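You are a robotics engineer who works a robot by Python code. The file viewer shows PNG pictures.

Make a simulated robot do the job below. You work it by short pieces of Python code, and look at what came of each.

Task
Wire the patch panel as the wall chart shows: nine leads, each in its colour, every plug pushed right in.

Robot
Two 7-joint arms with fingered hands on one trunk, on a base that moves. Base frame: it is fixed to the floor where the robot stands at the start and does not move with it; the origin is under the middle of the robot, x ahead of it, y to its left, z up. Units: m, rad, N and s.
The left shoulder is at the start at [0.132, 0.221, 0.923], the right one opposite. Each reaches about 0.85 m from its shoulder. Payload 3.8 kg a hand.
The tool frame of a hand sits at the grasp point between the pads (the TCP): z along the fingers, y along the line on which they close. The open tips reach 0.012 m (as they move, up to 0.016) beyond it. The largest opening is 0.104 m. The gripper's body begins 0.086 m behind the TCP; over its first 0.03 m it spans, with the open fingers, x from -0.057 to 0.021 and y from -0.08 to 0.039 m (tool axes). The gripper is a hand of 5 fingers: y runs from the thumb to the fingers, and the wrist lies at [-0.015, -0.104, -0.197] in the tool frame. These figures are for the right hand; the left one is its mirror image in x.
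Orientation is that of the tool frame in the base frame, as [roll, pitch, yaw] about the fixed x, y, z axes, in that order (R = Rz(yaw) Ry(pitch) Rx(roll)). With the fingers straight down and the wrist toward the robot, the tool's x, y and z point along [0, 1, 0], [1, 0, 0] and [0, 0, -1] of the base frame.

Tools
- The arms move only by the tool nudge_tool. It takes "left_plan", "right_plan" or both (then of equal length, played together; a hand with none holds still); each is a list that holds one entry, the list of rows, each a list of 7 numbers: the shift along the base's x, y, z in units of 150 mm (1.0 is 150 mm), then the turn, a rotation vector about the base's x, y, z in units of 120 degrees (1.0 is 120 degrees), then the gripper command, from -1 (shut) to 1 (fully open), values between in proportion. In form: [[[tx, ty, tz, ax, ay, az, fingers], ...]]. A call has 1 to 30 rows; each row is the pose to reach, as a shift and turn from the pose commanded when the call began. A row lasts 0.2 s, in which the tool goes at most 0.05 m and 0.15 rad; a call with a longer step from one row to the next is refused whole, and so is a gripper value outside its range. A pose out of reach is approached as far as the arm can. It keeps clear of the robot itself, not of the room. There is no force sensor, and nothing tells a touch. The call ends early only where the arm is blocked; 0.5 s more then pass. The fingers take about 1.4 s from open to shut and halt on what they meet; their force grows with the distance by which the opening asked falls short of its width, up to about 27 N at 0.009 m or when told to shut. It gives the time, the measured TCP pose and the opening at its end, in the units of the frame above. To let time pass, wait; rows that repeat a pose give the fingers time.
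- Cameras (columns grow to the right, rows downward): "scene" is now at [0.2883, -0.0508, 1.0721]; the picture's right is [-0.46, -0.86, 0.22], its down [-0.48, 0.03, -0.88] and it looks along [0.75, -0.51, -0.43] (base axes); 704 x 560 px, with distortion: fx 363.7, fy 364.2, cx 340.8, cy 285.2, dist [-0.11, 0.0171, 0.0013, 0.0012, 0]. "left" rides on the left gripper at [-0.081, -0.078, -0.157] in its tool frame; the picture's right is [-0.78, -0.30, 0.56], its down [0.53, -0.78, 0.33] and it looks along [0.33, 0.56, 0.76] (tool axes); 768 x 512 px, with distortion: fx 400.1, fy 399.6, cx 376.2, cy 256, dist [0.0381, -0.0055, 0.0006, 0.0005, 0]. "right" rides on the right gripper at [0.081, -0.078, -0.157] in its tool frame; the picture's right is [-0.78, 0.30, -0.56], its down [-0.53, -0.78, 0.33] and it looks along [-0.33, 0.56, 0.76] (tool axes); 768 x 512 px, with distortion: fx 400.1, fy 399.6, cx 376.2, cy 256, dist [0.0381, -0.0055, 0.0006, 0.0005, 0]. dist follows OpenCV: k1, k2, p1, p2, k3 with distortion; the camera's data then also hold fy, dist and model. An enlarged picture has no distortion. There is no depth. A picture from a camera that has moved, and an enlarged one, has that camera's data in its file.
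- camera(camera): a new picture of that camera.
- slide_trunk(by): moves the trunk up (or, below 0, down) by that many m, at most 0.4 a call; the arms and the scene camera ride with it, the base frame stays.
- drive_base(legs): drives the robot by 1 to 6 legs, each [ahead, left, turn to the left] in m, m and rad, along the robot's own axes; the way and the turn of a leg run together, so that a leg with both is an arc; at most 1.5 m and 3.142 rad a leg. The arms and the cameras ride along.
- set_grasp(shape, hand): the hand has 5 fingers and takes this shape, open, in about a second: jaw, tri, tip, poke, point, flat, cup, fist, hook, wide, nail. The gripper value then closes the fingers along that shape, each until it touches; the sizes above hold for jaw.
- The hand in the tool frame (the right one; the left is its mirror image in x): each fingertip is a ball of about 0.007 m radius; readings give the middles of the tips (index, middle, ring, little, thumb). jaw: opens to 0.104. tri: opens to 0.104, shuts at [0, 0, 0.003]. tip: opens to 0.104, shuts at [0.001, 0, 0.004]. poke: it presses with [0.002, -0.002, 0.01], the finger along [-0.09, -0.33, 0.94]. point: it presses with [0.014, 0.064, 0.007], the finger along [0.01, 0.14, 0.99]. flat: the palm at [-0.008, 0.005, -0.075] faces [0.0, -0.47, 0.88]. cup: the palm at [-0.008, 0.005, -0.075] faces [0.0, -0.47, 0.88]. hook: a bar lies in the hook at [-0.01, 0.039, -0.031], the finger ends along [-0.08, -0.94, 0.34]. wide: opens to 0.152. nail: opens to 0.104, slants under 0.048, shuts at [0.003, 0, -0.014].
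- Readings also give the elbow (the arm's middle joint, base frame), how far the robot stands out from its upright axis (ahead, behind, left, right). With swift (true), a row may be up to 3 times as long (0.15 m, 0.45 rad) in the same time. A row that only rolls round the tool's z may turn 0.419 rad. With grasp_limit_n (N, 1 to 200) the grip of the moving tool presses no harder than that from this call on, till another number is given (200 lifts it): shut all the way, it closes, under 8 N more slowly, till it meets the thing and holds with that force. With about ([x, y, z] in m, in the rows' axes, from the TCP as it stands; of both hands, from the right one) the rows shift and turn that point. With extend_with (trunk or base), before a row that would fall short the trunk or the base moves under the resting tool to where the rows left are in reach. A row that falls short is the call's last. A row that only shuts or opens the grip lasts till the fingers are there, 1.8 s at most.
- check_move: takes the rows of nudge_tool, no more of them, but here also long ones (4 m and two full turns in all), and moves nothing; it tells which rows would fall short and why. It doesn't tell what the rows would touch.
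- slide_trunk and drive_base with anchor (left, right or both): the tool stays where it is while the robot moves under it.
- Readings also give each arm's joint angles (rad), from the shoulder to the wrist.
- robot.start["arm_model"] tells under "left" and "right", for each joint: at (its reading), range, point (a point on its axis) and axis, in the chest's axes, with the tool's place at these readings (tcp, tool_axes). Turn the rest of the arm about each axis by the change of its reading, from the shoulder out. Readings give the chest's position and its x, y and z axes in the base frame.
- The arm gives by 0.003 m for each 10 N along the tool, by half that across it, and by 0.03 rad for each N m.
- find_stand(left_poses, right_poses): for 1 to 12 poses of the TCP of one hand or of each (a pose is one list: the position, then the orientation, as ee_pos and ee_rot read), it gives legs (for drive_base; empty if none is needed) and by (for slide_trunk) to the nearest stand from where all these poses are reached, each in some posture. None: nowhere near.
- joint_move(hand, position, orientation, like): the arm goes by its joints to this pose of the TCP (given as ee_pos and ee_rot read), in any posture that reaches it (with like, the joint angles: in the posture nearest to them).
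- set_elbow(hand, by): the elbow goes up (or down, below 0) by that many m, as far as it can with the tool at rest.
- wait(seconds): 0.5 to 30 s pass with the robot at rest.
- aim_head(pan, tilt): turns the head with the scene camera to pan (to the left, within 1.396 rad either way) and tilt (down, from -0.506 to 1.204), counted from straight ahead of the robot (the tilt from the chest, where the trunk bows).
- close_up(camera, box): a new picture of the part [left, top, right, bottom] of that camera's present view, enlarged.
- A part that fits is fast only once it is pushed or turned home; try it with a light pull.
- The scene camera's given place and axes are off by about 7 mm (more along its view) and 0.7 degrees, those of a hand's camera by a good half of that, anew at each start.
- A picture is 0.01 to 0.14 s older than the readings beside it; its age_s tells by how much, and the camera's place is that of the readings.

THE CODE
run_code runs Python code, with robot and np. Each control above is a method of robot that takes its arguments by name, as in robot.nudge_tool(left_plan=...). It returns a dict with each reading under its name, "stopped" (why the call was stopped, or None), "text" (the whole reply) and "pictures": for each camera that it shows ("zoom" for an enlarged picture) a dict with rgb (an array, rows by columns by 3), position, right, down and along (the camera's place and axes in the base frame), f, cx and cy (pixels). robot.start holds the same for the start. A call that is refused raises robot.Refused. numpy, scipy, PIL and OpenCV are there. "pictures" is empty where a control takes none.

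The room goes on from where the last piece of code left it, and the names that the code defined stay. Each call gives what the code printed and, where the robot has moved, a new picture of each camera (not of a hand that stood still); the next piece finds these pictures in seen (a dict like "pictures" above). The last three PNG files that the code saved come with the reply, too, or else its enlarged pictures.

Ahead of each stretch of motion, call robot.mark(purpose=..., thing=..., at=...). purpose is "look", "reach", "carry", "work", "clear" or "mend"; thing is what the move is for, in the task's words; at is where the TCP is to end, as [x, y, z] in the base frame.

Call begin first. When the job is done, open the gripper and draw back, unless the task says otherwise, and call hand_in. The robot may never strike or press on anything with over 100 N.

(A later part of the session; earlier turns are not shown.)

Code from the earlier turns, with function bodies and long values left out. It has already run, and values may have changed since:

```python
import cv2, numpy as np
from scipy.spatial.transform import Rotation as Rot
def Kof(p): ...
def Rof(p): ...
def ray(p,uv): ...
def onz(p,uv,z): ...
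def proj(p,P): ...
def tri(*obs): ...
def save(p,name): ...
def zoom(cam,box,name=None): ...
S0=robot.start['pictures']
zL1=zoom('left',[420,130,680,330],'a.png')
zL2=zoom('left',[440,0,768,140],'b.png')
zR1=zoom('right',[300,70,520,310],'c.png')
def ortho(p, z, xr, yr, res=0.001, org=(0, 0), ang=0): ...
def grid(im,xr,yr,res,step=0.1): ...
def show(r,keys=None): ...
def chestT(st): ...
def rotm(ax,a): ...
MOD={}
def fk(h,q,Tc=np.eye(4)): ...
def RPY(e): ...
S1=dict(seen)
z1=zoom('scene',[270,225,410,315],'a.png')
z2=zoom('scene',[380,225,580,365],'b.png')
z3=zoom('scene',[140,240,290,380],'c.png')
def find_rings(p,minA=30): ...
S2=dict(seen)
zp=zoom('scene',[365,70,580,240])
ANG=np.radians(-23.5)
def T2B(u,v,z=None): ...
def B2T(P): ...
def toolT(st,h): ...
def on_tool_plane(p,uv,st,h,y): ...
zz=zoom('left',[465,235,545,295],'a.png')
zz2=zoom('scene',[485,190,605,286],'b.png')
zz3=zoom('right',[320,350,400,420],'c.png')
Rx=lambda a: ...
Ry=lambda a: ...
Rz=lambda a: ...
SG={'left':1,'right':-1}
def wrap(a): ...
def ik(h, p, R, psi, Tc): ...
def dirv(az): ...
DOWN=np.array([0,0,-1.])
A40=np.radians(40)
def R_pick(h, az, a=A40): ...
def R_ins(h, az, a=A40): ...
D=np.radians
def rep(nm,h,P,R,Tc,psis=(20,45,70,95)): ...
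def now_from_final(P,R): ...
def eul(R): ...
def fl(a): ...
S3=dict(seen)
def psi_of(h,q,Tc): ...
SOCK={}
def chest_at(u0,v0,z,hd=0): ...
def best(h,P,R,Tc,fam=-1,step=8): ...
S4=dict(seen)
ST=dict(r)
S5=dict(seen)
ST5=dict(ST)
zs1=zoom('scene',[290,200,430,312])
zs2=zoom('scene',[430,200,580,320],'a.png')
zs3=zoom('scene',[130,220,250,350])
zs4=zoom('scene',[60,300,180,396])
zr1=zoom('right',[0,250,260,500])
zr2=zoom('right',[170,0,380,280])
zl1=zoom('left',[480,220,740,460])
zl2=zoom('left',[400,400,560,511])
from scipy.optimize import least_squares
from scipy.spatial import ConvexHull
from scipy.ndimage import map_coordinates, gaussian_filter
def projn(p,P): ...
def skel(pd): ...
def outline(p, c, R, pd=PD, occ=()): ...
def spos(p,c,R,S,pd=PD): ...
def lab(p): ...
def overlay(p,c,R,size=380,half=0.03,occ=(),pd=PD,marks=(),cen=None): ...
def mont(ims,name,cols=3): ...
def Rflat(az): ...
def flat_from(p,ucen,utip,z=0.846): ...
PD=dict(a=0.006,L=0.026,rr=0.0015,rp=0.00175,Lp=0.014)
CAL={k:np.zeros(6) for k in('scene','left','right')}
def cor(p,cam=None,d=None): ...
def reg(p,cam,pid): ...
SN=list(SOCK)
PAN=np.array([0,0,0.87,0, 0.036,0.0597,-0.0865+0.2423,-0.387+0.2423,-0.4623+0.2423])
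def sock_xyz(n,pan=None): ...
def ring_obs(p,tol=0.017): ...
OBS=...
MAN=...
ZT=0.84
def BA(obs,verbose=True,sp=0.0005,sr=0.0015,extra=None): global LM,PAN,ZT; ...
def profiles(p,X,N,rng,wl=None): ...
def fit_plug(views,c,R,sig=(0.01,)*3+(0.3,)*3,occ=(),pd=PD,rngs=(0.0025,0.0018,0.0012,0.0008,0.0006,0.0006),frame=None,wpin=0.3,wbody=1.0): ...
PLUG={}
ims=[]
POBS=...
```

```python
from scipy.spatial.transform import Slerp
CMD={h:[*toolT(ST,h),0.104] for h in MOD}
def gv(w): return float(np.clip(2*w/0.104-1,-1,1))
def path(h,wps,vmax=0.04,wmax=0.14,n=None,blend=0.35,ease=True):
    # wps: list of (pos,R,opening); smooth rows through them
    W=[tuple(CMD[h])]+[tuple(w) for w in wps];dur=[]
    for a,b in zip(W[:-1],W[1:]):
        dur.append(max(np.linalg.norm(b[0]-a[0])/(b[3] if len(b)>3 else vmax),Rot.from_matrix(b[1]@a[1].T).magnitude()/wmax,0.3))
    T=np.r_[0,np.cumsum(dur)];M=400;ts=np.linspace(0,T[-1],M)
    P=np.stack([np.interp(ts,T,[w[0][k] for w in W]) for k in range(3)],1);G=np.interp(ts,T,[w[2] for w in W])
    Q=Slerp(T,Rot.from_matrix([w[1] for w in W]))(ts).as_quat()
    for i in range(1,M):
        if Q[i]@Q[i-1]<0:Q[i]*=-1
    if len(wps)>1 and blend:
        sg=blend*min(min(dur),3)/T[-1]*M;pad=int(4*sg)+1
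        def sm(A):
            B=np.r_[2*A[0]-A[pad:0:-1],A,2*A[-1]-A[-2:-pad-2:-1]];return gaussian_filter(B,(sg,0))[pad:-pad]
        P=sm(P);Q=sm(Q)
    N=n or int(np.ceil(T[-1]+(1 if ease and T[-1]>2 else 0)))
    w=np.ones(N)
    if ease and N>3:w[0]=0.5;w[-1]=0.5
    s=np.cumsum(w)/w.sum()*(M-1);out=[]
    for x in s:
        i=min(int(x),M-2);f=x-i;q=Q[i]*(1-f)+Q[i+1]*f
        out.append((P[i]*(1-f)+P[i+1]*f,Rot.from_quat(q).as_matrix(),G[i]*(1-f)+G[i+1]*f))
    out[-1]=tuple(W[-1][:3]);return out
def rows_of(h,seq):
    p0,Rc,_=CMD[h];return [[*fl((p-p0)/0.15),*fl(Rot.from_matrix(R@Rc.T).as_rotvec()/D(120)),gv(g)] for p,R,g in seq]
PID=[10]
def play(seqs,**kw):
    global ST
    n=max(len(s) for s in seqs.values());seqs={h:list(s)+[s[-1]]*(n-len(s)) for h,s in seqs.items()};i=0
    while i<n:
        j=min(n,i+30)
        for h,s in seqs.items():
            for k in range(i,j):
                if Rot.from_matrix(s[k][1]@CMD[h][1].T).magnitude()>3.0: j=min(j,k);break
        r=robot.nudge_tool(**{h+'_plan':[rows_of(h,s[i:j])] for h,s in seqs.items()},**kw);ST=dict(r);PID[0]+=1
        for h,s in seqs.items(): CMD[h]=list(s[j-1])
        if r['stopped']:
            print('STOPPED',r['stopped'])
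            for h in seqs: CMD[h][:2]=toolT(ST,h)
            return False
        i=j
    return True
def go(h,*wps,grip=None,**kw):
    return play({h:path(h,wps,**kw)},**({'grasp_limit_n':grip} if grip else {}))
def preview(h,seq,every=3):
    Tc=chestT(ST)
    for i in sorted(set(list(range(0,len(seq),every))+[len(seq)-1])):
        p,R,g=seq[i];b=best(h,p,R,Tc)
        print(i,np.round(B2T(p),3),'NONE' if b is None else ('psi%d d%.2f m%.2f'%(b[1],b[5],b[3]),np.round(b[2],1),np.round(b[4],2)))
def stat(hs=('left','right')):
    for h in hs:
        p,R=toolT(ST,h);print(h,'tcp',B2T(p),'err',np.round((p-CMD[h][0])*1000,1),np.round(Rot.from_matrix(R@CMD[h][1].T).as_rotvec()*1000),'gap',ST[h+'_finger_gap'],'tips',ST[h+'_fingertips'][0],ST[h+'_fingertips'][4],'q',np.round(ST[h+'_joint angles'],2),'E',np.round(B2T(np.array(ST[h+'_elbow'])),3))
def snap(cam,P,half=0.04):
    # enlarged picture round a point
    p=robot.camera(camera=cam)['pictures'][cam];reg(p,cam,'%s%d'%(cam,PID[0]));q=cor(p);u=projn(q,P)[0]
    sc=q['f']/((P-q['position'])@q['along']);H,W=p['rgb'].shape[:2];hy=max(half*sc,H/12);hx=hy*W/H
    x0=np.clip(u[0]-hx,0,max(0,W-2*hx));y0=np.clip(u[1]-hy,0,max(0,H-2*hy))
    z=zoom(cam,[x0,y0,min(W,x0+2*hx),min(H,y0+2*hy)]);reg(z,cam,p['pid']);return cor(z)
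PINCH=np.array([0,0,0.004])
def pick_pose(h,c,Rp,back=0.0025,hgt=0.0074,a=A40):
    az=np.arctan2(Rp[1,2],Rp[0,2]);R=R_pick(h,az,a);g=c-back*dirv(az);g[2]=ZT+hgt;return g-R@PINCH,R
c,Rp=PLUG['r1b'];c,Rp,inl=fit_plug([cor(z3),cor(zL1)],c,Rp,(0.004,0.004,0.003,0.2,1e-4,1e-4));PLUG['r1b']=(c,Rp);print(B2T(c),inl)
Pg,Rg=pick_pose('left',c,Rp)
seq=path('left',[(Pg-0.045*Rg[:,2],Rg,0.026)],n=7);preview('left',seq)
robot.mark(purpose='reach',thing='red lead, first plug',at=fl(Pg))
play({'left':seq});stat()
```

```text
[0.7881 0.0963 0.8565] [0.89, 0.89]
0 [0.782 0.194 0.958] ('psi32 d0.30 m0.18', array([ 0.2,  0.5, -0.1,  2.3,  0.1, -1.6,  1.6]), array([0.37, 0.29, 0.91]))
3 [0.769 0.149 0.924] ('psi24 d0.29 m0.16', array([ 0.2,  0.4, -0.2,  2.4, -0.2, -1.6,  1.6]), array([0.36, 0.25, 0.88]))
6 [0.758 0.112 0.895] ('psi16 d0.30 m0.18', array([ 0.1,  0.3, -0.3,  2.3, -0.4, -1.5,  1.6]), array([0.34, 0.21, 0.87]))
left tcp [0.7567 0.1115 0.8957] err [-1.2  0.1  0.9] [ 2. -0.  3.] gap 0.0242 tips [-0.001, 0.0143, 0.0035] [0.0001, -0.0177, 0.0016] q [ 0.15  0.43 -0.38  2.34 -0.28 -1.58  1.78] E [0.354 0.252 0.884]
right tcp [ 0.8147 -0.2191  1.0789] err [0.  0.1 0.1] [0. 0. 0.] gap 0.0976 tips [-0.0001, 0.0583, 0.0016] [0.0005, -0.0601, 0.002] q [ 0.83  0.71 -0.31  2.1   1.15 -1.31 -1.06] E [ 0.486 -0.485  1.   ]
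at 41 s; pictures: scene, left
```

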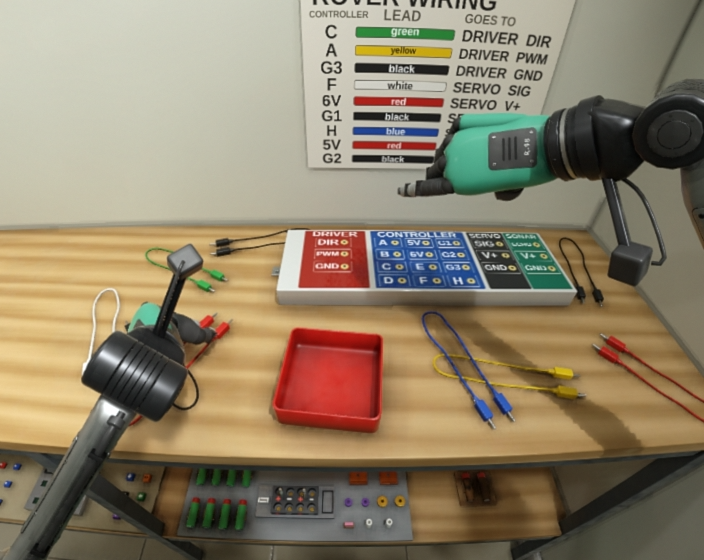

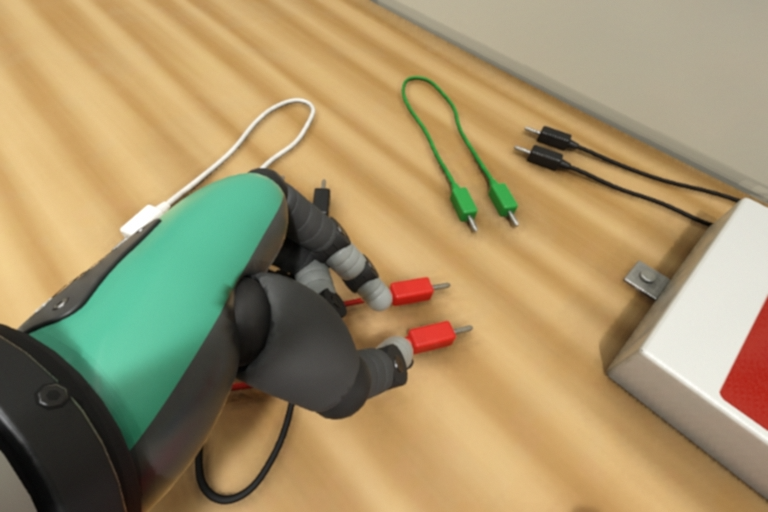

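```python
def tips_w(h,st=None):
    st=st or ST;p,R=toolT(st,h);T=np.array(st[h+'_fingertips']);return p+R@T[0],p+R@T[4]
za=snap('left',Pg+0.004*Rg[:,2]-0.01*Rg[:,2],0.045)
im=za['rgb'].copy()
for P in tips_w('left'):
    u=projn(za,P)[0];sc=za['f']/((P-za['position'])@za['along']);cv2.circle(im,(int(u[0]),int(u[1])),int(0.007*sc),(0,255,255),1)
for n in('r1a','r1b'):
    S,_=outline(za,*PLUG[n])
    for x in spos(za,*PLUG[n],S):cv2.circle(im,(int(x[0]),int(x[1])),1,(255,0,255),-1)
save(im,'a.png')
zb=snap('left',PLUG['gb'][0]*0.6+PLUG['k2b'][0]*0.4,0.09)
for p in (za,zb):
    for n in ('r1a','r1b','ga','gb','k2a','k2b'):
        c,R=PLUG[n];u=projn(p,np.array([c+0.03*R[:,2],c-0.016*R[:,2]]))
        if u.min()<8 or u[:,0].max()>760 or u[:,1].max()>504: continue
        c2,R2,inl=fit_plug([p],c,R,(0.004,0.004,0.0005,0.2,1e-4,1e-4),occ=[(P,P,0.008) for P in tips_w('left')]);print(n,inl,np.round((c2-c)*1000,1))
        if inl[0]>0.7:POBS.append((p['raw'],n+'_c',projn(p,c2)[0]))
```

```text
r1a [0.82] [ 1.2 -0.7 -0.5]
r1b [0.67] [ 2.  -1.2 -0.5]
ga [0.97] [ 2.3 -1.2 -0.3]
gb [0.93] [ 2.7 -1.5 -0.3]
k2a [0.68] [ 4.7 -0.7 -0.1]
k2b [0.81] [ 3.7 -0.9 -0.2]
at 43 s; pictures: a.png
```

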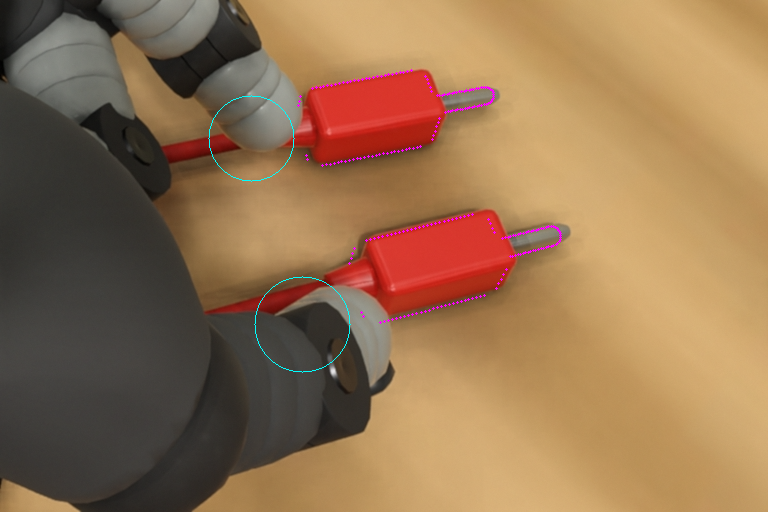

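```python
def tipview(p,P,size=380,half=0.025):
    u=projn(p,P)[0];sc=p['f']/((P-p['position'])@Rof(p)[:,2]);k=size/(2*half*sc)
    M=np.array([[k,0,size/2-k*u[0]],[0,k,size/2-k*u[1]]]);im=cv2.warpAffine(p['rgb'],M,(size,size),flags=cv2.INTER_CUBIC)
    cv2.circle(im,(size//2,size//2),int(0.007*sc*k),(0,255,255),1);return im
BA(OBS+POBS)
ims=[]
for P in tips_w('left',ST5): ims.append(tipview(cor(S5['left']),P))
ims.append(tipview(cor(zs3),tips_w('left',ST5)[1]))
ZRT=[]
for P in tips_w('right'): ZRT.append(snap('right',P,0.025));ims.append(tipview(ZRT[-1],P))
P=tips_w('right')[1];ims.append(tipview(snap('scene',P,0.03),P))
for P in tips_w('left'): ims.append(tipview(cor(za),P))
P=tips_w('left')[1];ims.append(tipview(snap('scene',P,0.03),P))
mont(ims,'a.png')
```

```text
scene [ 5.2 -3.8  6.7  4.2  7.5 -2.9] +- [1.6 1.3 1.6 1.5 1.5 1.5]
left [-1.1  3.2 -3.5 -1.1  3.1 -5. ] +- [1.3 1.2 2.  2.4 3.2 2.5]
right [-0.3 -0.1  3.1  2.4 -1.4  5.6] +- [1.3 1.2 1.6 2.2 1.8 1.7]
pan [-0.0109 -0.0039  0.8859 -0.0004  0.035   0.058   0.1522 -0.1419 -0.216 ] +- [0.0014 0.0012 0.0016 0.0019] zt 0.8499795422136602 0.0015287185589451609
[('scene1', 0.2), ('scene1', 0.2), ('scene2', 0.2), ('scene5', 0.2), ('scene5', 0.2), ('right0', 0.2), ('right5', 0.1), ('right5', 0.4), ('scene1', 0.4), ('left0', 0.2), ('left0', 0.3), ('scene5', 0.4), ('scene5', 0.3), ('left5', 0.1), ('scene2', 0.1), ('right1', 0.0), ('left11', 0.1), ('left11', 0.5)]
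pose noise rms [0.1851 0.1495 0.0813 0.7062 0.6027 0.5548]
at 46 s; pictures: a.png
```

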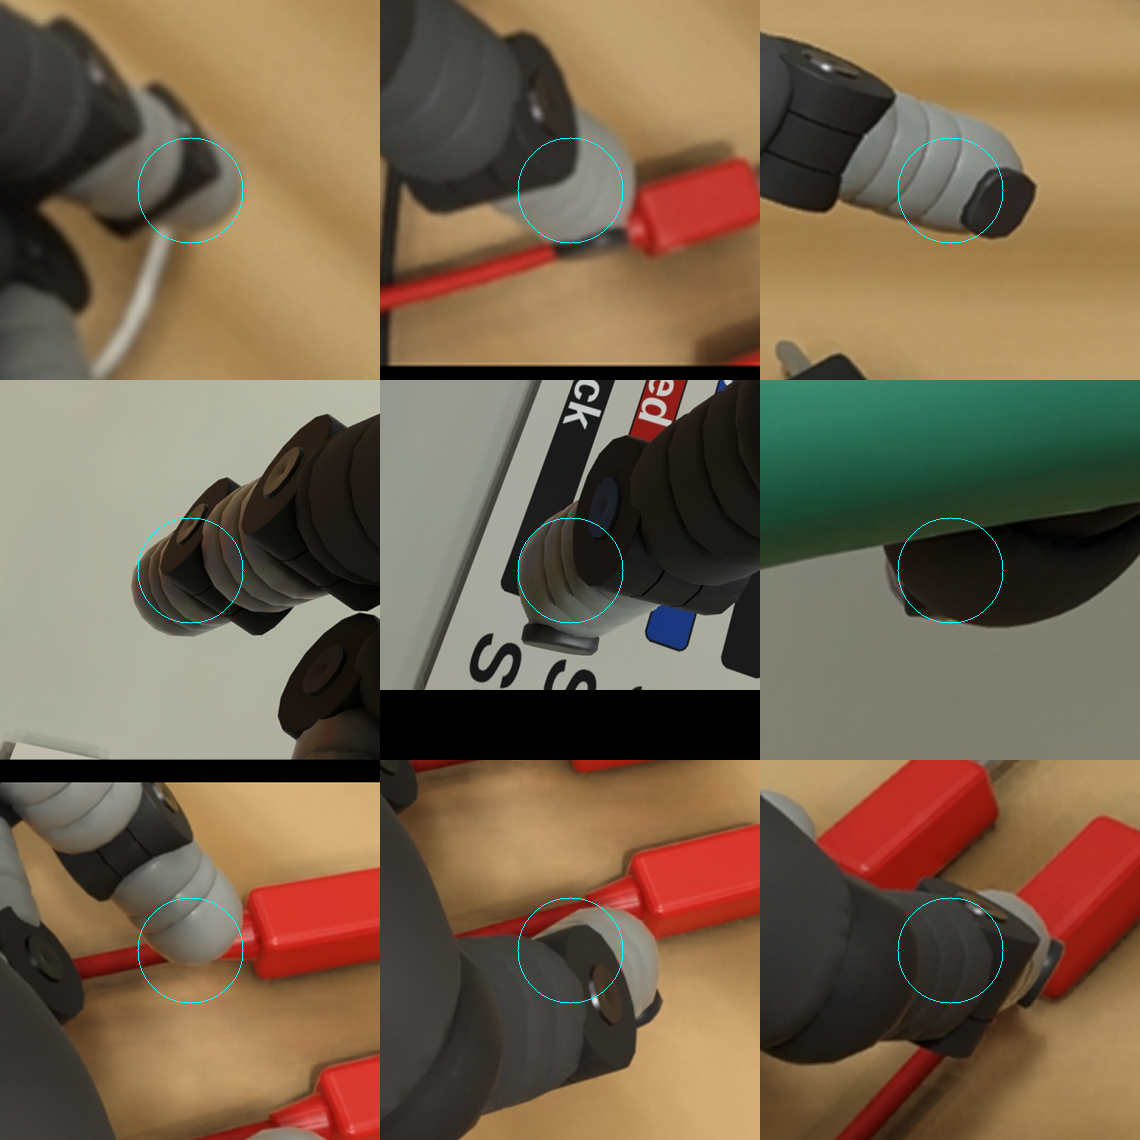

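```python
r=robot.camera(camera='left');print(r['text'])
zt1=snap('left',tips_w('left')[0]*0.5+tips_w('left')[1]*0.5,0.03);save(zt1,'a.png')
zt2=snap('right',tips_w('left')[0]*0.5+tips_w('left')[1]*0.5,0.03);save(zt2,'b.png')
print(projn(cor(reg(robot.camera(camera='right')['pictures']['right'],'right','x')),np.array(tips_w('left'))))
```

```text
taken
[[289.904  -59.4337]
 [272.7169 -71.9792]]
at 49 s; pictures: a.png, b.png
```

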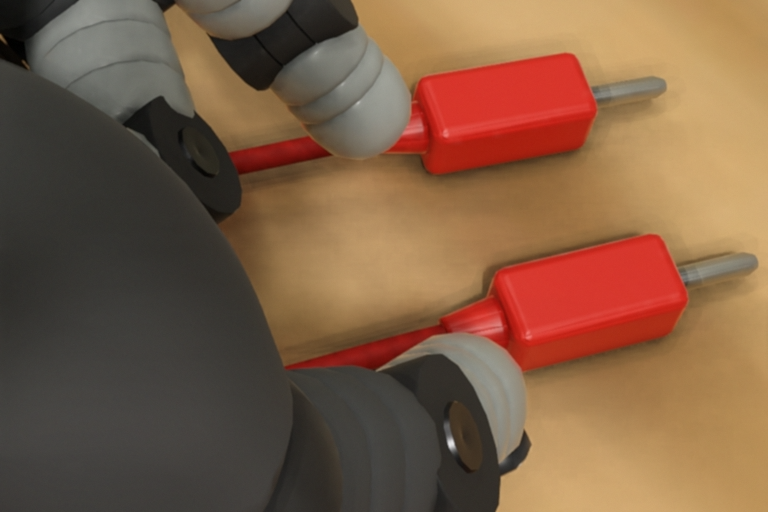

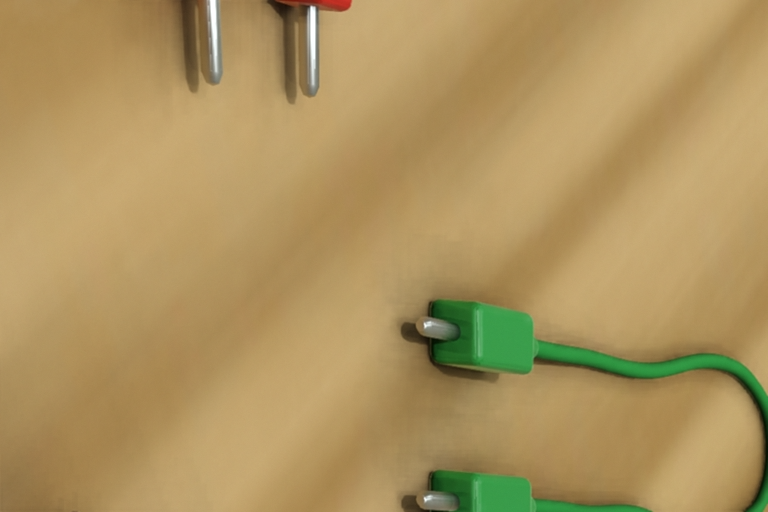

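```python
def rest(t=0.5):
    global ST
    ST=dict(robot.wait(seconds=t))
rest();stat()
ims=[tipview(cor(zt1),P) for P in tips_w('left')]
P=tips_w('left')[1];ims.append(tipview(snap('scene',P,0.03),P))
mont(ims,'a.png')
```

```text
left tcp [0.7569 0.1113 0.8954] err [-1.1 -0.1  0.6] [ 2. -0.  3.] gap 0.0259 tips [0.0002, 0.0189, 0.0042] [-0.0003, -0.0209, 0.0026] q [ 0.15  0.43 -0.38  2.34 -0.28 -1.58  1.78] E [0.354 0.252 0.884]
right tcp [ 0.8146 -0.2191  1.0789] err [-0.1  0.1  0.1] [0. 0. 0.] gap 0.0976 tips [-0.0001, 0.0583, 0.0016] [0.0005, -0.0601, 0.002] q [ 0.83  0.71 -0.31  2.1   1.15 -1.31 -1.06] E [ 0.486 -0.485  1.   ]
at 51 s; pictures: scene, a.png
```

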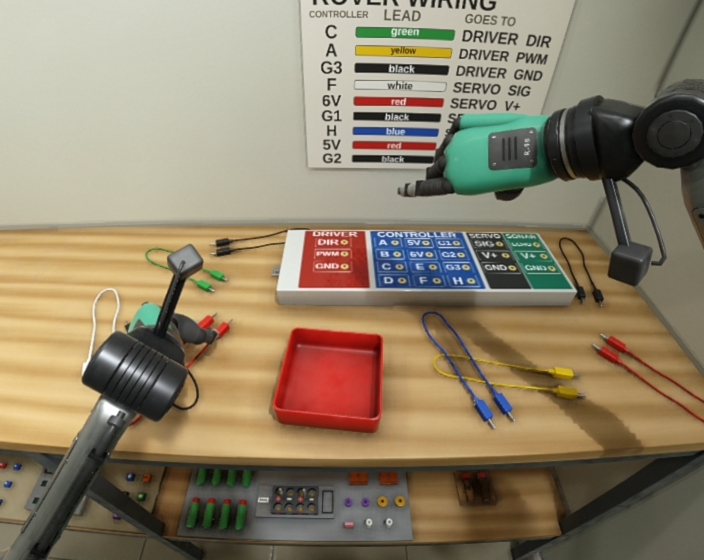

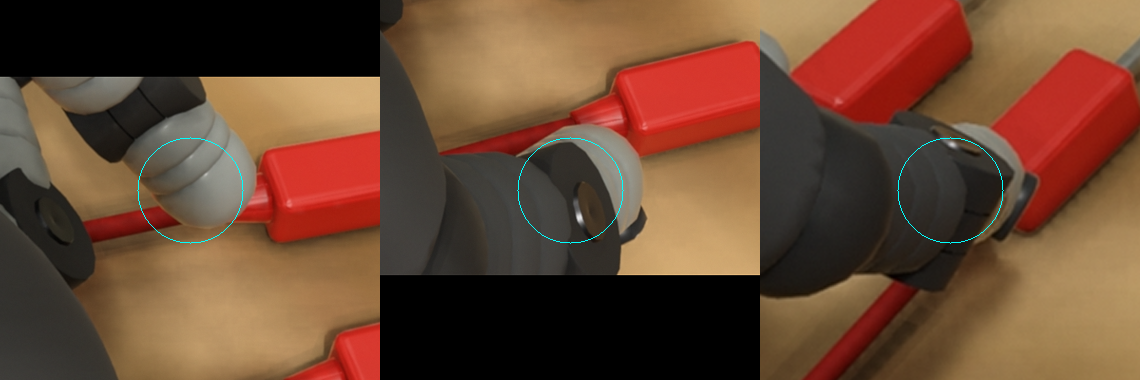

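```python
TIPOBS=[(zt1['raw'],tips_w('left')[0],(359,105),5),(zt1['raw'],tips_w('left')[1],(460,400),6)]
def extra(cal,pan,zt):
    return np.concatenate([(projn(cor(p,d=cal[p['cam']]),P)[0]-np.array(u))/s for p,P,u,s in TIPOBS])
for n in('r1a','r1b'):
    c,R=PLUG[n];p=cor(zt1);c2,R2,inl=fit_plug([p],c,R,(0.004,0.004,0.0005,0.2,1e-4,1e-4),occ=[(P,P,0.011) for P in tips_w('left')]);print(inl)
    POBS.append((p['raw'],n+'_c',projn(p,c2)[0]))
BA(OBS+POBS,extra=extra)
c,R=PLUG['r1b'];c[2]=ZT+0.006;p=cor(zt1);occ=[(P,P,0.011) for P in tips_w('left')]
c2,R2,inl=fit_plug([p],c,R,(0.004,0.004,1e-5,0.2,1e-4,1e-4),occ=occ);print(B2T(c2),B2T(LM['r1b_c']),inl)
c3,R3,inl=fit_plug([p],c2,R2,(0.004,0.004,0.01,0.2,1e-4,1e-4),occ=occ);print(B2T(c3),inl)
PLUG['r1b']=(c2,R2);mont([overlay(p,c2,R2,occ=occ)],'a.png')
```

```text
[0.82]
[0.64]
scene [ 4.9 -3.   5.8  3.4  7.6 -3.1] +- [1.3 1.2 1.4 1.5 1.5 1.5]
left [-3.5  4.5 -2.5 -1.6  6.6 -5.5] +- [0.7 0.7 1.7 2.3 2.7 2.5]
right [-0.9 -0.4  2.2  1.7 -2.1  5.7] +- [1.2 1.1 1.3 2.2 1.8 1.7]
pan [-0.0121 -0.0037  0.8852 -0.      0.035   0.058   0.1522 -0.142  -0.2162] +- [0.0012 0.0009 0.0014 0.0019] zt 0.8495019913744932 0.0013912742211775288
[('scene1', 0.2), ('scene1', 0.2), ('scene2', 0.2), ('scene5', 0.1), ('scene5', 0.2), ('right0', 0.2), ('right5', 0.1), ('right5', 0.4), ('scene1', 0.4), ('left0', 0.3), ('left0', 0.3), ('scene5', 0.4), ('scene5', 0.3), ('left5', 0.2), ('scene2', 0.1), ('right1', 0.0), ('left11', 0.1), ('left11', 0.6), ('left11', 0.2)]
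pose noise rms [0.198  0.185  0.1423 1.1473 0.7479 0.3472]
[0.7875 0.0971 0.8555] [0.7874 0.0971 0.8555] [0.53]
[0.7904 0.098  0.8503] [0.75]
at 51 s; pictures: a.png
```

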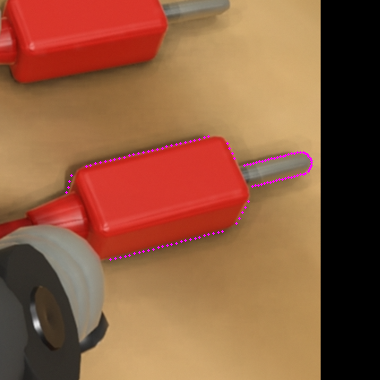

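```python
tests=[('r1a',zt1),('r1b',zt1),('r1a',za),('gb',zb),('ga',zb),('gb',zl1),('ba',zz3),('wa',zz),('r1a',zs3)]
for rr,a,L in [(0.0015,0.006,0.026),(0.002,0.006,0.026),(0.0025,0.006,0.026),(0.001,0.00575,0.026),(0.0015,0.00575,0.026)]:
    q=dict(PD,rr=rr,a=a,L=L);out=[]
    for n,p in tests:
        p=cor(p);c=LM[n+'_c'];c3,R3,inl=fit_plug([p],c,PLUG[n][1],(0.01,0.01,0.01,0.2,1e-4,1e-4),occ=occ,pd=q,rngs=(0.0012,0.0008,0.0006,0.0006))
        d0=np.linalg.norm(c-p['position']);out.append((round(float(np.linalg.norm(c3-p['position'])/d0),3),inl[0]))
    print(rr,a,L,out)
```

```text
0.0015 0.006 0.026 [(1.031, 0.8), (1.026, 0.74), (1.033, 0.79), (1.033, 0.87), (1.034, 0.9), (1.031, 0.96), (1.022, 0.95), (0.998, 0.42), (1.036, 0.96)]
0.002 0.006 0.026 [(1.008, 0.77), (1.006, 0.76), (1.008, 0.77), (1.013, 0.89), (1.012, 0.93), (1.014, 0.97), (1.004, 0.96), (0.988, 0.4), (1.017, 0.93)]
0.0025 0.006 0.026 [(0.983, 0.68), (0.987, 0.68), (0.984, 0.68), (0.99, 0.85), (0.99, 0.88), (0.995, 0.86), (0.986, 0.9), (0.987, 0.4), (0.996, 0.79)]
0.001 0.00575 0.026 [(1.012, 0.81), (1.003, 0.77), (1.012, 0.82), (1.025, 0.9), (1.024, 0.96), (1.021, 0.96), (1.009, 0.98), (0.988, 0.47), (1.023, 0.93)]
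0.0015 0.00575 0.026 [(0.986, 0.7), (0.982, 0.71), (0.987, 0.7), (1.003, 0.89), (1.002, 0.91), (1.001, 0.94), (0.988, 0.92), (0.994, 0.44), (1.002, 0.88)]
at 51 s; pictures: none, as the robot has not moved
```

```python
PD['rr']=0.0022
def err(h): return toolT(ST,h)[0]-CMD[h][0]
PINCH=np.array([0,-0.0005,0.004])
c,R=PLUG['r1b'];c2,R2,inl=fit_plug([p:=cor(zt1)],c,R,(0.004,0.004,1e-5,0.2,1e-4,1e-4),occ=occ);PLUG['r1b']=(c2,R2)
Pg,Rg=pick_pose('left',c2,R2);Pc=Pg-err('left')
robot.mark(purpose='reach',thing='red lead, first plug',at=fl(Pg))
s=path('left',[(Pc,Rg,0.022)],vmax=0.014)
play({'left':s+[(Pc,Rg,0.0)]},grasp_limit_n=20);stat(['left'])
za=snap('left',Pg,0.03);save(za,'a.png');zb=snap('scene',Pg,0.03);save(zb,'b.png')
```

```text
left tcp [0.7843 0.1    0.863 ] err [-0.4 -0.3  3.7] [ 0. -0. -3.] gap 0.0049 tips [-0.0009, 0.0121, 0.0042] [-0.0021, -0.0131, 0.0037] q [ 0.18  0.41 -0.42  2.2  -0.3  -1.47  1.83] E [0.362 0.247 0.887]
at 54 s; pictures: scene, left, a.png, b.png
```

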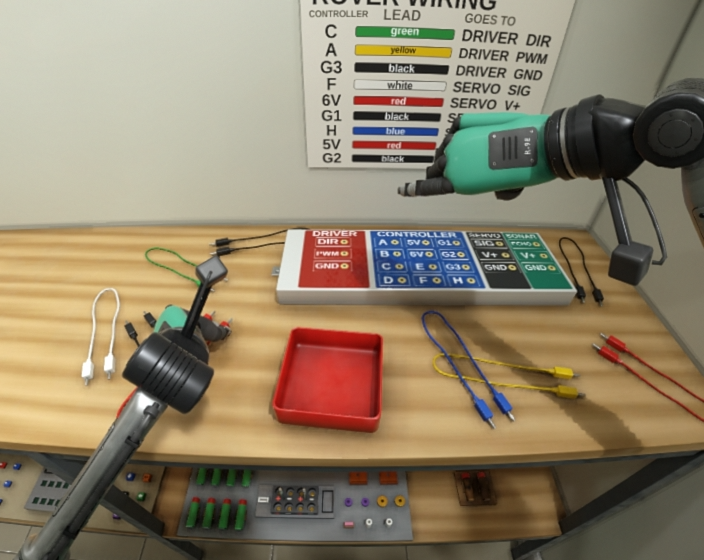

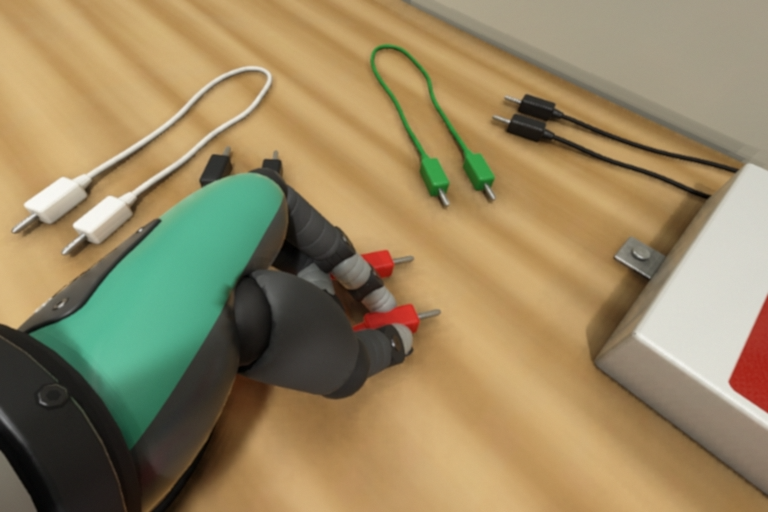

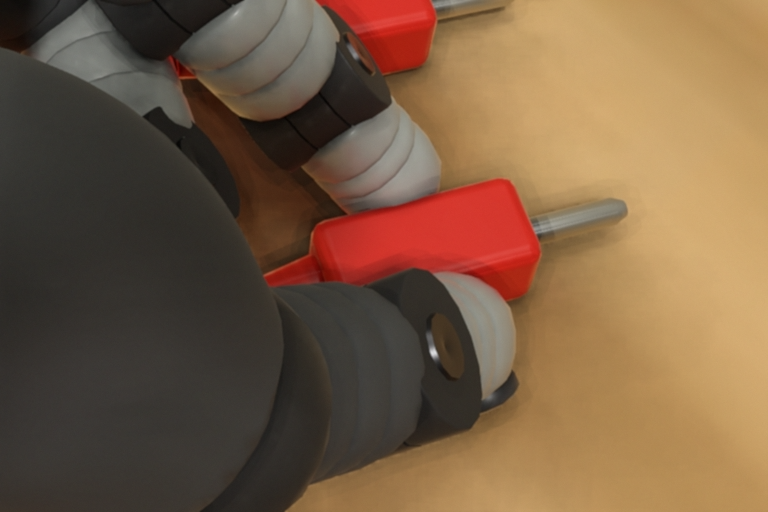

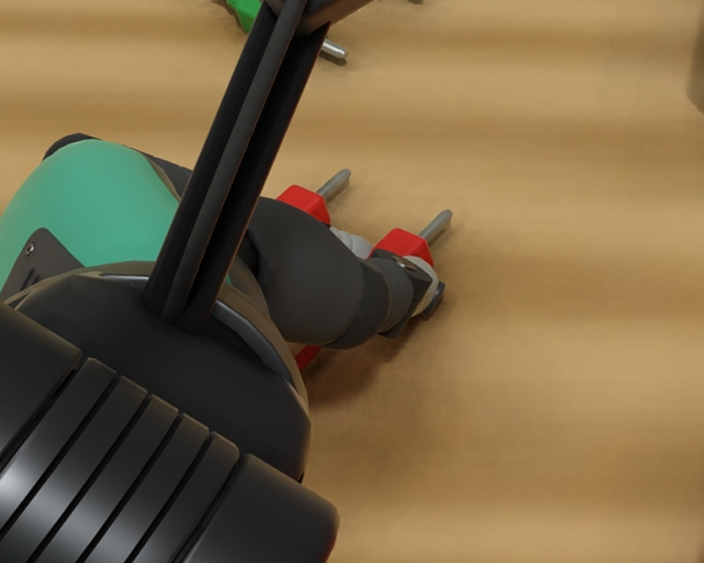

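```python
def fing_occ(h):
    p,R=toolT(ST,h);T=np.array(ST[h+'_fingertips']);th=T[4]
    L=lambda v:p+R@np.array(v)
    return [(L(th+[0,0.001,0]),L(th+[0,-0.012,-0.018]),0.0095),(L(th+[0,-0.012,-0.018]),L(th+[-0.005*SG[h],-0.02,-0.05]),0.0115)]
def in_tool(h,c,R):
    p,Rt=toolT(ST,h);return (c-p)@Rt,Rt.T@R
def describe(h,c,R):
    cl,Rl=in_tool(h,c,R);d=Rl[:,2]
    print('in tool c',np.round(cl*1000,1),'a %.1f side %.1f roll %.1f'%(np.degrees(np.arctan2(d[2],-SG[h]*d[0])),np.degrees(np.arcsin(d[1])),np.degrees(np.arcsin(min(Rl[1,0],Rl[1,1],key=abs)))),'tip',np.round((cl+0.027*d)*1000,1))
c,R=PLUG['r1b'];occ=fing_occ('left')
c2,R2,inl=fit_plug([za],c,R,(0.004,0.004,1e-5,0.2,1e-4,1e-4),occ=occ);print(B2T(c2),inl);describe('left',c2,R2)
c3,R3,inl=fit_plug([za,zb],c2,R2,(0.004,0.004,0.004,0.2,0.1,0.1),occ=occ);print(B2T(c3),inl);describe('left',c3,R3)
mont([overlay(za,c2,R2,occ=occ),overlay(za,c3,R3,occ=occ),overlay(zb,c3,R3,occ=occ)],'a.png')
zc=snap('left',PLUG['wb'][0]*0.5+PLUG['wa'][0]*0.5,0.04);zd=snap('left',PLUG['gb'][0]*0.6+PLUG['k2b'][0]*0.4,0.07)
for p in (zc,zd):
    for n in ('wa','wb','ga','gb','k2a','k2b'):
        c,R=LM[n+'_c'],PLUG[n][1];u=projn(p,np.array([c+0.025*R[:,2],c-0.016*R[:,2]]))
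        if u.min()<2 or u[:,0].max()>766 or u[:,1].max()>510: continue
        c2,R2,inl=fit_plug([p],c,R,(0.004,0.004,0.0005,0.2,1e-4,1e-4));print(n,inl,np.round((c2-c)*1000,1))
        if inl[0]>0.6:POBS.append((p['raw'],n+'_c',projn(p,c2)[0]))
BA(OBS+POBS,extra=extra)
```

```text
[0.7886 0.0982 0.8555] [0.72]
in tool c [1.3 0.4 8.7] a 40.0 side 0.7 roll 0.0 tip [-19.4   0.7  26.1]
[0.791  0.0992 0.8514] [0.69, 0.59]
in tool c [ 2.6  2.4 13. ] a 39.8 side 0.3 roll 2.8 tip [-18.1   2.5  30.2]
wa [0.73] [-0.7 -0.8  0.3]
wb [0.88] [-0.8 -0.3  0.1]
ga [0.94] [ 0.1  0.7 -0.3]
gb [0.93] [ 0.2  0.8 -0.3]
k2a [0.62] [ 0.9  0.9 -0.3]
k2b [0.79] [ 0.6  0.8 -0.3]
scene [ 4.6 -3.   5.8  3.2  7.7 -3.1] +- [1.3 1.2 1.3 1.5 1.5 1.5]
left [-3.   4.2 -2.9 -2.2  4.9 -3.6] +- [0.6 0.6 1.5 2.1 1.7 2.1]
right [-1.  -0.6  2.2  1.6 -2.3  5.8] +- [1.2 1.1 1.3 2.2 1.8 1.7]
pan [-0.0123 -0.0035  0.8851 -0.0001  0.035   0.058   0.1522 -0.142  -0.2162] +- [0.0012 0.0008 0.0014 0.0019] zt 0.8494420080702941 0.001384491027049048
[('scene1', 0.2), ('scene1', 0.2), ('scene2', 0.2), ('scene5', 0.1), ('scene5', 0.2), ('right0', 0.2), ('right5', 0.1), ('right5', 0.4), ('scene1', 0.5), ('left0', 0.3), ('left0', 0.3), ('scene5', 0.6), ('scene5', 0.3), ('left5', 0.2), ('scene2', 0.2), ('right1', 0.0), ('left11', 0.1), ('left11', 0.5), ('left11', 0.2), ('left12', 0.3), ('left12', 0.1)]
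pose noise rms [0.2084 0.1963 0.1369 1.1737 0.7517 0.6481]
at 56 s; pictures: a.png
```

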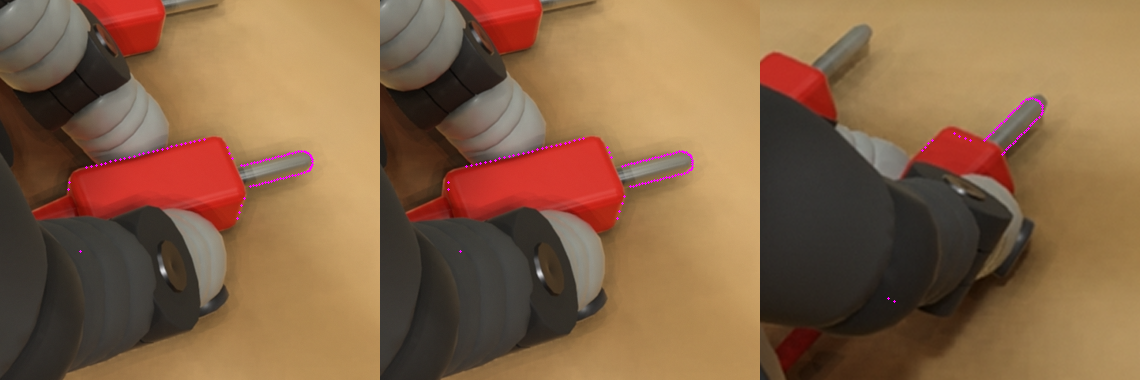

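```python
rest();stat(['left'])
za=snap('left',Pg,0.022);im=za['rgb'].copy()
for P,rad in zip(tips_w('left'),(0.0065,0.0078)):
    u=projn(za,P)[0];sc=za['f']/((P-za['position'])@za['along']);cv2.circle(im,(int(u[0]),int(u[1])),int(rad*sc),(0,255,255),1);cv2.drawMarker(im,(int(u[0]),int(u[1])),(0,255,255),0,9,1);print(B2T(P),u)
save(im,'a.png')
zb=snap('scene',Pg,0.03);mont([tipview(zb,P,500) for P in tips_w('left')],'b.png')
```

```text
left tcp [0.7844 0.1003 0.8607] err [-0.2 -0.1  1.4] [ 1. -2. -1.] gap 0.0043 tips [-0.0016, 0.0098, 0.0044] [-0.0021, -0.0118, 0.0024] q [ 0.18  0.41 -0.43  2.19 -0.3  -1.47  1.83] E [0.36  0.244 0.883]
[0.7926 0.107  0.8584] [398.2889 151.0592]
[0.7816 0.0884 0.8602] [469.9138 361.9624]
at 60 s; pictures: scene, a.png, b.png
```

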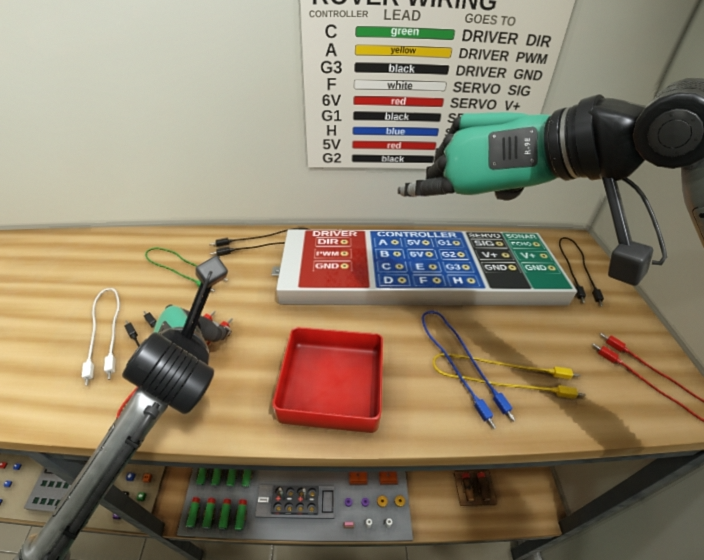

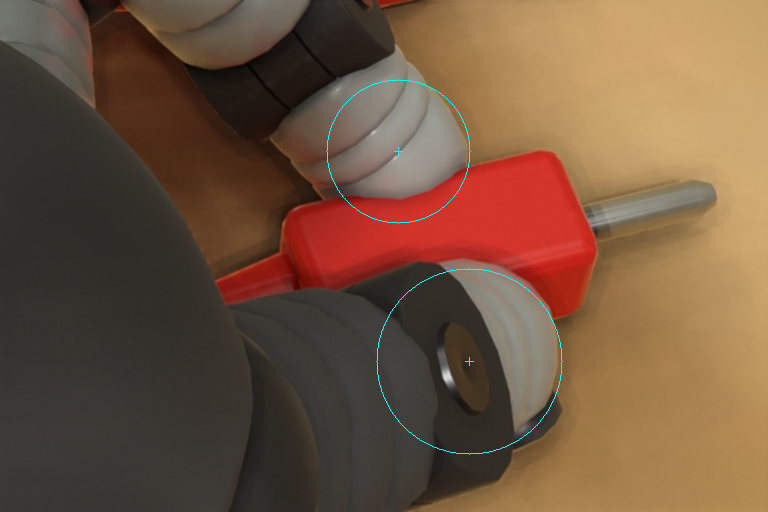

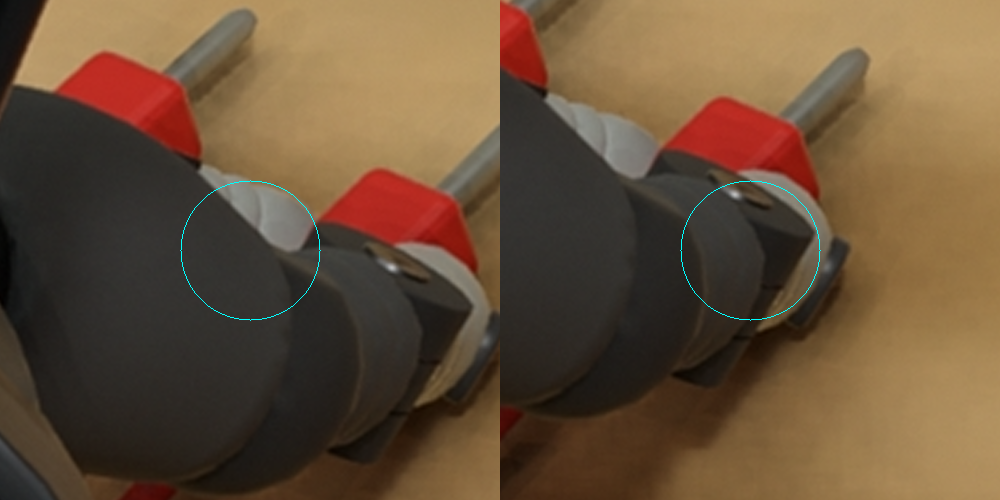

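```python
POBS=[o for o in POBS if o[0]['pid']!='left12']
def pinch_l(h):
    T=np.array(ST[h+'_fingertips']);return (T[0]+T[4])/2
PID[0]+=1
zc=snap('left',PLUG['wb'][0]*0.5+PLUG['wa'][0]*0.5,0.04);zd=snap('left',PLUG['gb'][0]*0.6+PLUG['k2b'][0]*0.4,0.07)
for p in (zc,zd):
    for n in ('wa','wb','ga','gb','k2a','k2b'):
        c,R=LM[n+'_c'],PLUG[n][1];u=projn(p,np.array([c+0.025*R[:,2],c-0.016*R[:,2]]))
        if u.min()<2 or u[:,0].max()>766 or u[:,1].max()>510: continue
        c2,R2,inl=fit_plug([p],c,R,(0.004,0.004,0.0005,0.2,1e-4,1e-4));print(n,inl,np.round((c2-c)*1000,1))
        if inl[0]>0.6:POBS.append((p['raw'],n+'_c',projn(p,c2)[0]))
TIPOBS+=[(za['raw'],tips_w('left')[1],(467,352),8)]
BA(OBS+POBS,extra=extra)
c,R=PLUG['r1b'];c[2]=ZT+0.006;occ=fing_occ('left')+[(tips_w('left')[0],)*2+(0.007,)];za=cor(za)
c2,R2,inl=fit_plug([za],c,R,(0.004,0.004,1e-5,0.2,1e-4,1e-4),occ=occ);print(B2T(c2),inl);describe('left',c2,R2);print(pinch_l('left'))
c3,R3,inl=fit_plug([za],c2,R2,(0.004,0.004,0.004,0.2,0.1,0.1),occ=occ);print(B2T(c3),inl);describe('left',c3,R3)
mont([overlay(za,c2,R2,occ=occ),overlay(za,c3,R3,occ=occ),overlay(cor(zb),c2,R2,occ=occ)],'a.png')
```

```text
wa [0.7] [-0.6 -0.5  0.5]
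wb [0.88] [-0.5 -0.1  0.3]
ga [0.94] [ 0.3  0.4 -0.2]
gb [0.93] [ 0.3  0.4 -0.2]
k2a [0.6] [ 0.7  0.5 -0.3]
k2b [0.77] [ 0.8  0.4 -0.4]
scene [ 4.8 -2.9  5.5  3.3  7.7 -3. ] +- [1.2 1.2 1.3 1.5 1.5 1.5]
left [-2.9  4.5 -3.2 -1.9  4.8 -3.6] +- [0.5 0.6 1.5 2.2 1.7 2.1]
right [-0.9 -0.5  1.9  1.4 -2.3  5.8] +- [1.2 1.1 1.2 2.2 1.8 1.7]
pan [-0.0125 -0.0037  0.8852 -0.0001  0.035   0.058   0.1522 -0.142  -0.2162] +- [0.0011 0.0008 0.0014 0.0019] zt 0.8495905759376442 0.0013714830167340592
[('scene1', 0.2), ('scene1', 0.2), ('scene2', 0.2), ('scene5', 0.1), ('scene5', 0.2), ('right0', 0.2), ('right5', 0.1), ('right5', 0.4), ('scene1', 0.5), ('left0', 0.3), ('left0', 0.3), ('scene5', 0.6), ('scene5', 0.3), ('left5', 0.2), ('scene2', 0.2), ('right1', 0.0), ('left11', 0.2), ('left11', 0.5), ('left11', 0.2), ('left13', 0.3), ('left13', 0.1)]
pose noise rms [0.2127 0.2004 0.1284 1.2047 0.7415 0.6525]
[0.7881 0.0979 0.8556] [0.86]
in tool c [-0.1 -0.4  6.8] a 40.0 side -0.6 roll 0.1 tip [-20.8  -0.7  24.1]
[-0.0019 -0.001   0.0034]
[0.7877 0.0975 0.8565] [0.86]
in tool c [-0.5 -0.9  5.9] a 41.4 side 0.3 roll 3.8 tip [-20.8  -0.8  23.8]
at 62 s; pictures: a.png
```

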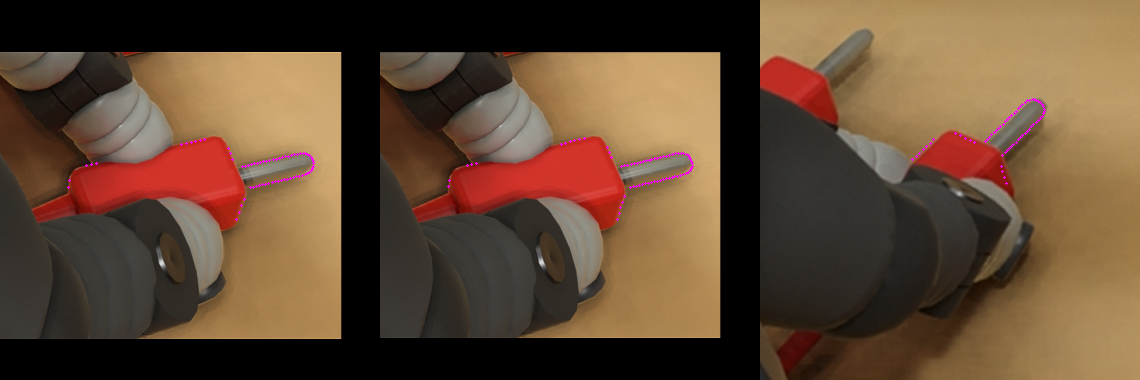

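```python
robot.mark(purpose='reach',thing='red lead, first plug',at=fl(CMD['left'][0]+DOWN*0.0025))
P=CMD['left'][0]+DOWN*0.0022-0.001*PLUG['r1b'][1][:,2];R=CMD['left'][1]
play({'left':[(CMD['left'][0],R,0.0),(P,R,0.0),(P,R,0.0)]},grasp_limit_n=1.5);stat(['left'])
play({'left':[(P,R,0.0)]},grasp_limit_n=18);rest();stat(['left'])
def inhand(h,c0,R0,views,sig=(0.003,0.0005,0.003,0.15,0.15,0.06),**kw):
    p,Rt=toolT(ST,h);occ=fing_occ(h)+[(tips_w(h)[0],)*2+(0.0062,)]
    c0=c0+Rt[:,1]*(pinch_l(h)[1]+0.0003-(c0-p)@Rt[:,1])
    c,R,inl=fit_plug(views,c0,R0,sig,occ=occ,frame=Rt,**kw);describe(h,c,R)
    cl,Rl=in_tool(h,c,R);d=Rl[:,2];o=cl-pinch_l(h);print(' inl',inl,'pinch',np.round(pinch_l(h)*1000,1),'along %.1f across %.1f'%(1000*(o@d),1000*(o@np.cross([0,SG[h],0],d))))
    HELD[h]=(cl,Rl);return c,R,occ
HELD={}
za=snap('left',Pg,0.022);c,R,occ=inhand('left',c2,R2,[za]);print(B2T(c));mont([overlay(za,c,R,500,0.025,occ=occ)],'a.png')
```

```text
left tcp [0.7842 0.1003 0.8608] err [ 0.4 -0.7  3.7] [-3. -7. -2.] gap 0.0049 tips [-0.0016, 0.0098, 0.0044] [-0.0019, -0.0126, 0.0044] q [ 0.18  0.41 -0.42  2.2  -0.3  -1.46  1.83] E [0.359 0.247 0.883]
left tcp [0.7835 0.1008 0.8606] err [-0.1 -0.   3.5] [-2. -9. -2.] gap 0.0048 tips [-0.0016, 0.0098, 0.0044] [-0.0023, -0.0104, 0.0023] q [ 0.18  0.41 -0.42  2.19 -0.31 -1.46  1.83] E [0.36  0.248 0.882]
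in tool c [-0.6 -0.2  7.1] a 40.8 side 1.3 roll 2.6 tip [-21.1   0.4  24.7]
 inl [0.82] pinch [-2.  -0.3  3.4] along 1.4 across 3.7
[0.7879 0.0982 0.8556]
at 64 s; pictures: scene, a.png
```

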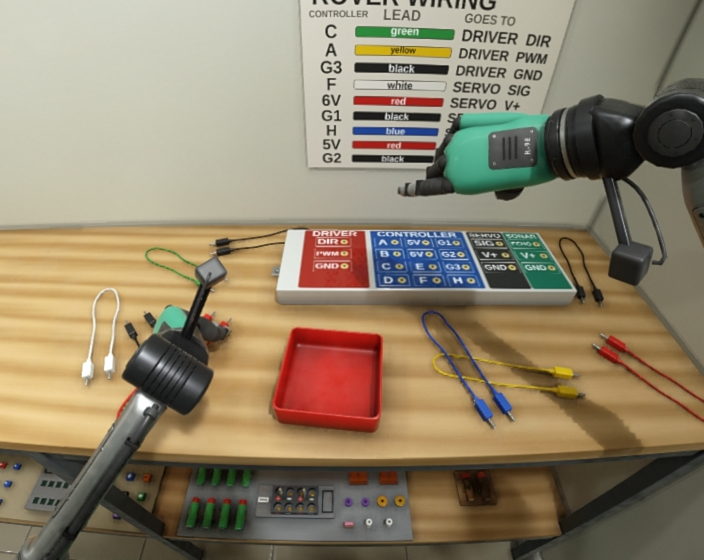

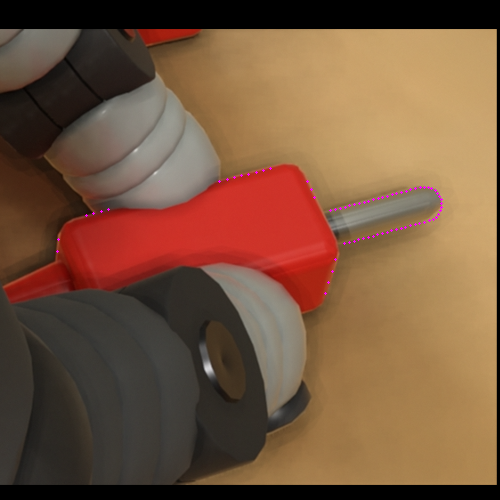

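```python
def slerp(Ra,Rb,t): return Rot.from_rotvec(Rot.from_matrix(Rb@Ra.T).as_rotvec()*t).as_matrix()@Ra
P0,Ra,_=CMD['left'];Rb=R_ins('left',ANG+D(0))
wps=[(P0+[0,0,0.05],Ra,0,0.02),(T2B(0.82,0.11,1.12),slerp(Ra,Rb,0.45),0),(T2B(0.83,0.08,1.29),slerp(Ra,Rb,0.8),0),(T2B(0.86,-0.08,1.35),Rb,0,0.03)]
seq=path('left',wps);print(len(seq));preview('left',seq,2)
print(robot.check_move(left_plan=[rows_of('left',seq)])['text'])
```

```text
26
0 [0.784 0.101 0.867] ('psi16 d0.33 m0.31', array([ 0.1,  0.3, -0.3,  2.2, -0.4, -1.4,  1.7]), array([0.35, 0.21, 0.87]))
2 [0.785 0.101 0.907] ('psi16 d0.32 m0.25', array([ 0.2,  0.3, -0.3,  2.3, -0.3, -1.5,  1.6]), array([0.36, 0.21, 0.87]))
4 [0.791 0.103 0.951] ('psi24 d0.31 m0.20', array([ 0.3,  0.4, -0.3,  2.3, -0.2, -1.6,  1.4]), array([0.39, 0.24, 0.89]))
6 [0.799 0.105 0.997] ('psi32 d0.30 m0.17', array([ 0.4,  0.5, -0.3,  2.3, -0.1, -1.5,  1.3]), array([0.42, 0.27, 0.91]))
8 [0.807 0.107 1.043] ('psi64 d0.29 m0.16', array([ 0.8,  1. , -0.7,  2.4,  0.3, -1.4,  1.4]), array([0.45, 0.37, 1.03]))
10 [0.815 0.109 1.089] ('psi72 d0.30 m0.18', array([ 1.1,  1.1, -0.8,  2.3,  0.5, -1.2,  1.2]), array([0.45, 0.39, 1.09]))
12 [0.821 0.107 1.136] ('psi72 d0.32 m0.24', array([ 1.2,  1.1, -0.8,  2.3,  0.7, -1.1,  0.9]), array([0.45, 0.4 , 1.11]))
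14 [0.824 0.099 1.183] ('psi72 d0.34 m0.33', array([ 1.4,  1.1, -0.8,  2.2,  0.9, -1.1,  0.5]), array([0.46, 0.4 , 1.13]))
16 [0.826 0.091 1.23 ] ('psi72 d0.37 m0.46', array([ 1.6,  1.1, -0.9,  2.1,  1.2, -1. ,  0.2]), array([0.47, 0.39, 1.16]))
18 [0.83  0.079 1.275] ('psi64 d0.41 m0.62', array([ 1.7,  0.9, -0.8,  1.9,  1.3, -1.1, -0.2]), array([0.51, 0.37, 1.17]))
20 [0.837 0.04  1.304] ('psi64 d0.45 m0.78', array([ 1.8,  0.8, -0.9,  1.7,  1.4, -1.2, -0.4]), array([0.54, 0.33, 1.2 ]))
22 [ 0.847 -0.013  1.325] ('psi64 d0.48 m0.73', array([ 1.9,  0.6, -0.9,  1.6,  1.4, -1.3, -0.6]), array([0.57, 0.29, 1.22]))
24 [ 0.857 -0.067  1.345] ('psi64 d0.52 m0.66', array([ 2. ,  0.4, -0.9,  1.3,  1.4, -1.3, -0.8]), array([0.58, 0.23, 1.25]))
25 [ 0.86 -0.08  1.35] ('psi72 d0.53 m0.73', array([ 2.1,  0.4, -1. ,  1.3,  1.5, -1.3, -0.9]), array([0.58, 0.22, 1.27]))
every row is in reach
left fingertips at the last pose, as now bent (base frame): [[0.755, -0.427, 1.347], [0.721, -0.399, 1.394], [0.726, -0.399, 1.412], [0.731, -0.4, 1.424], [0.762, -0.407, 1.347]]
at 66 s; pictures: scene
```

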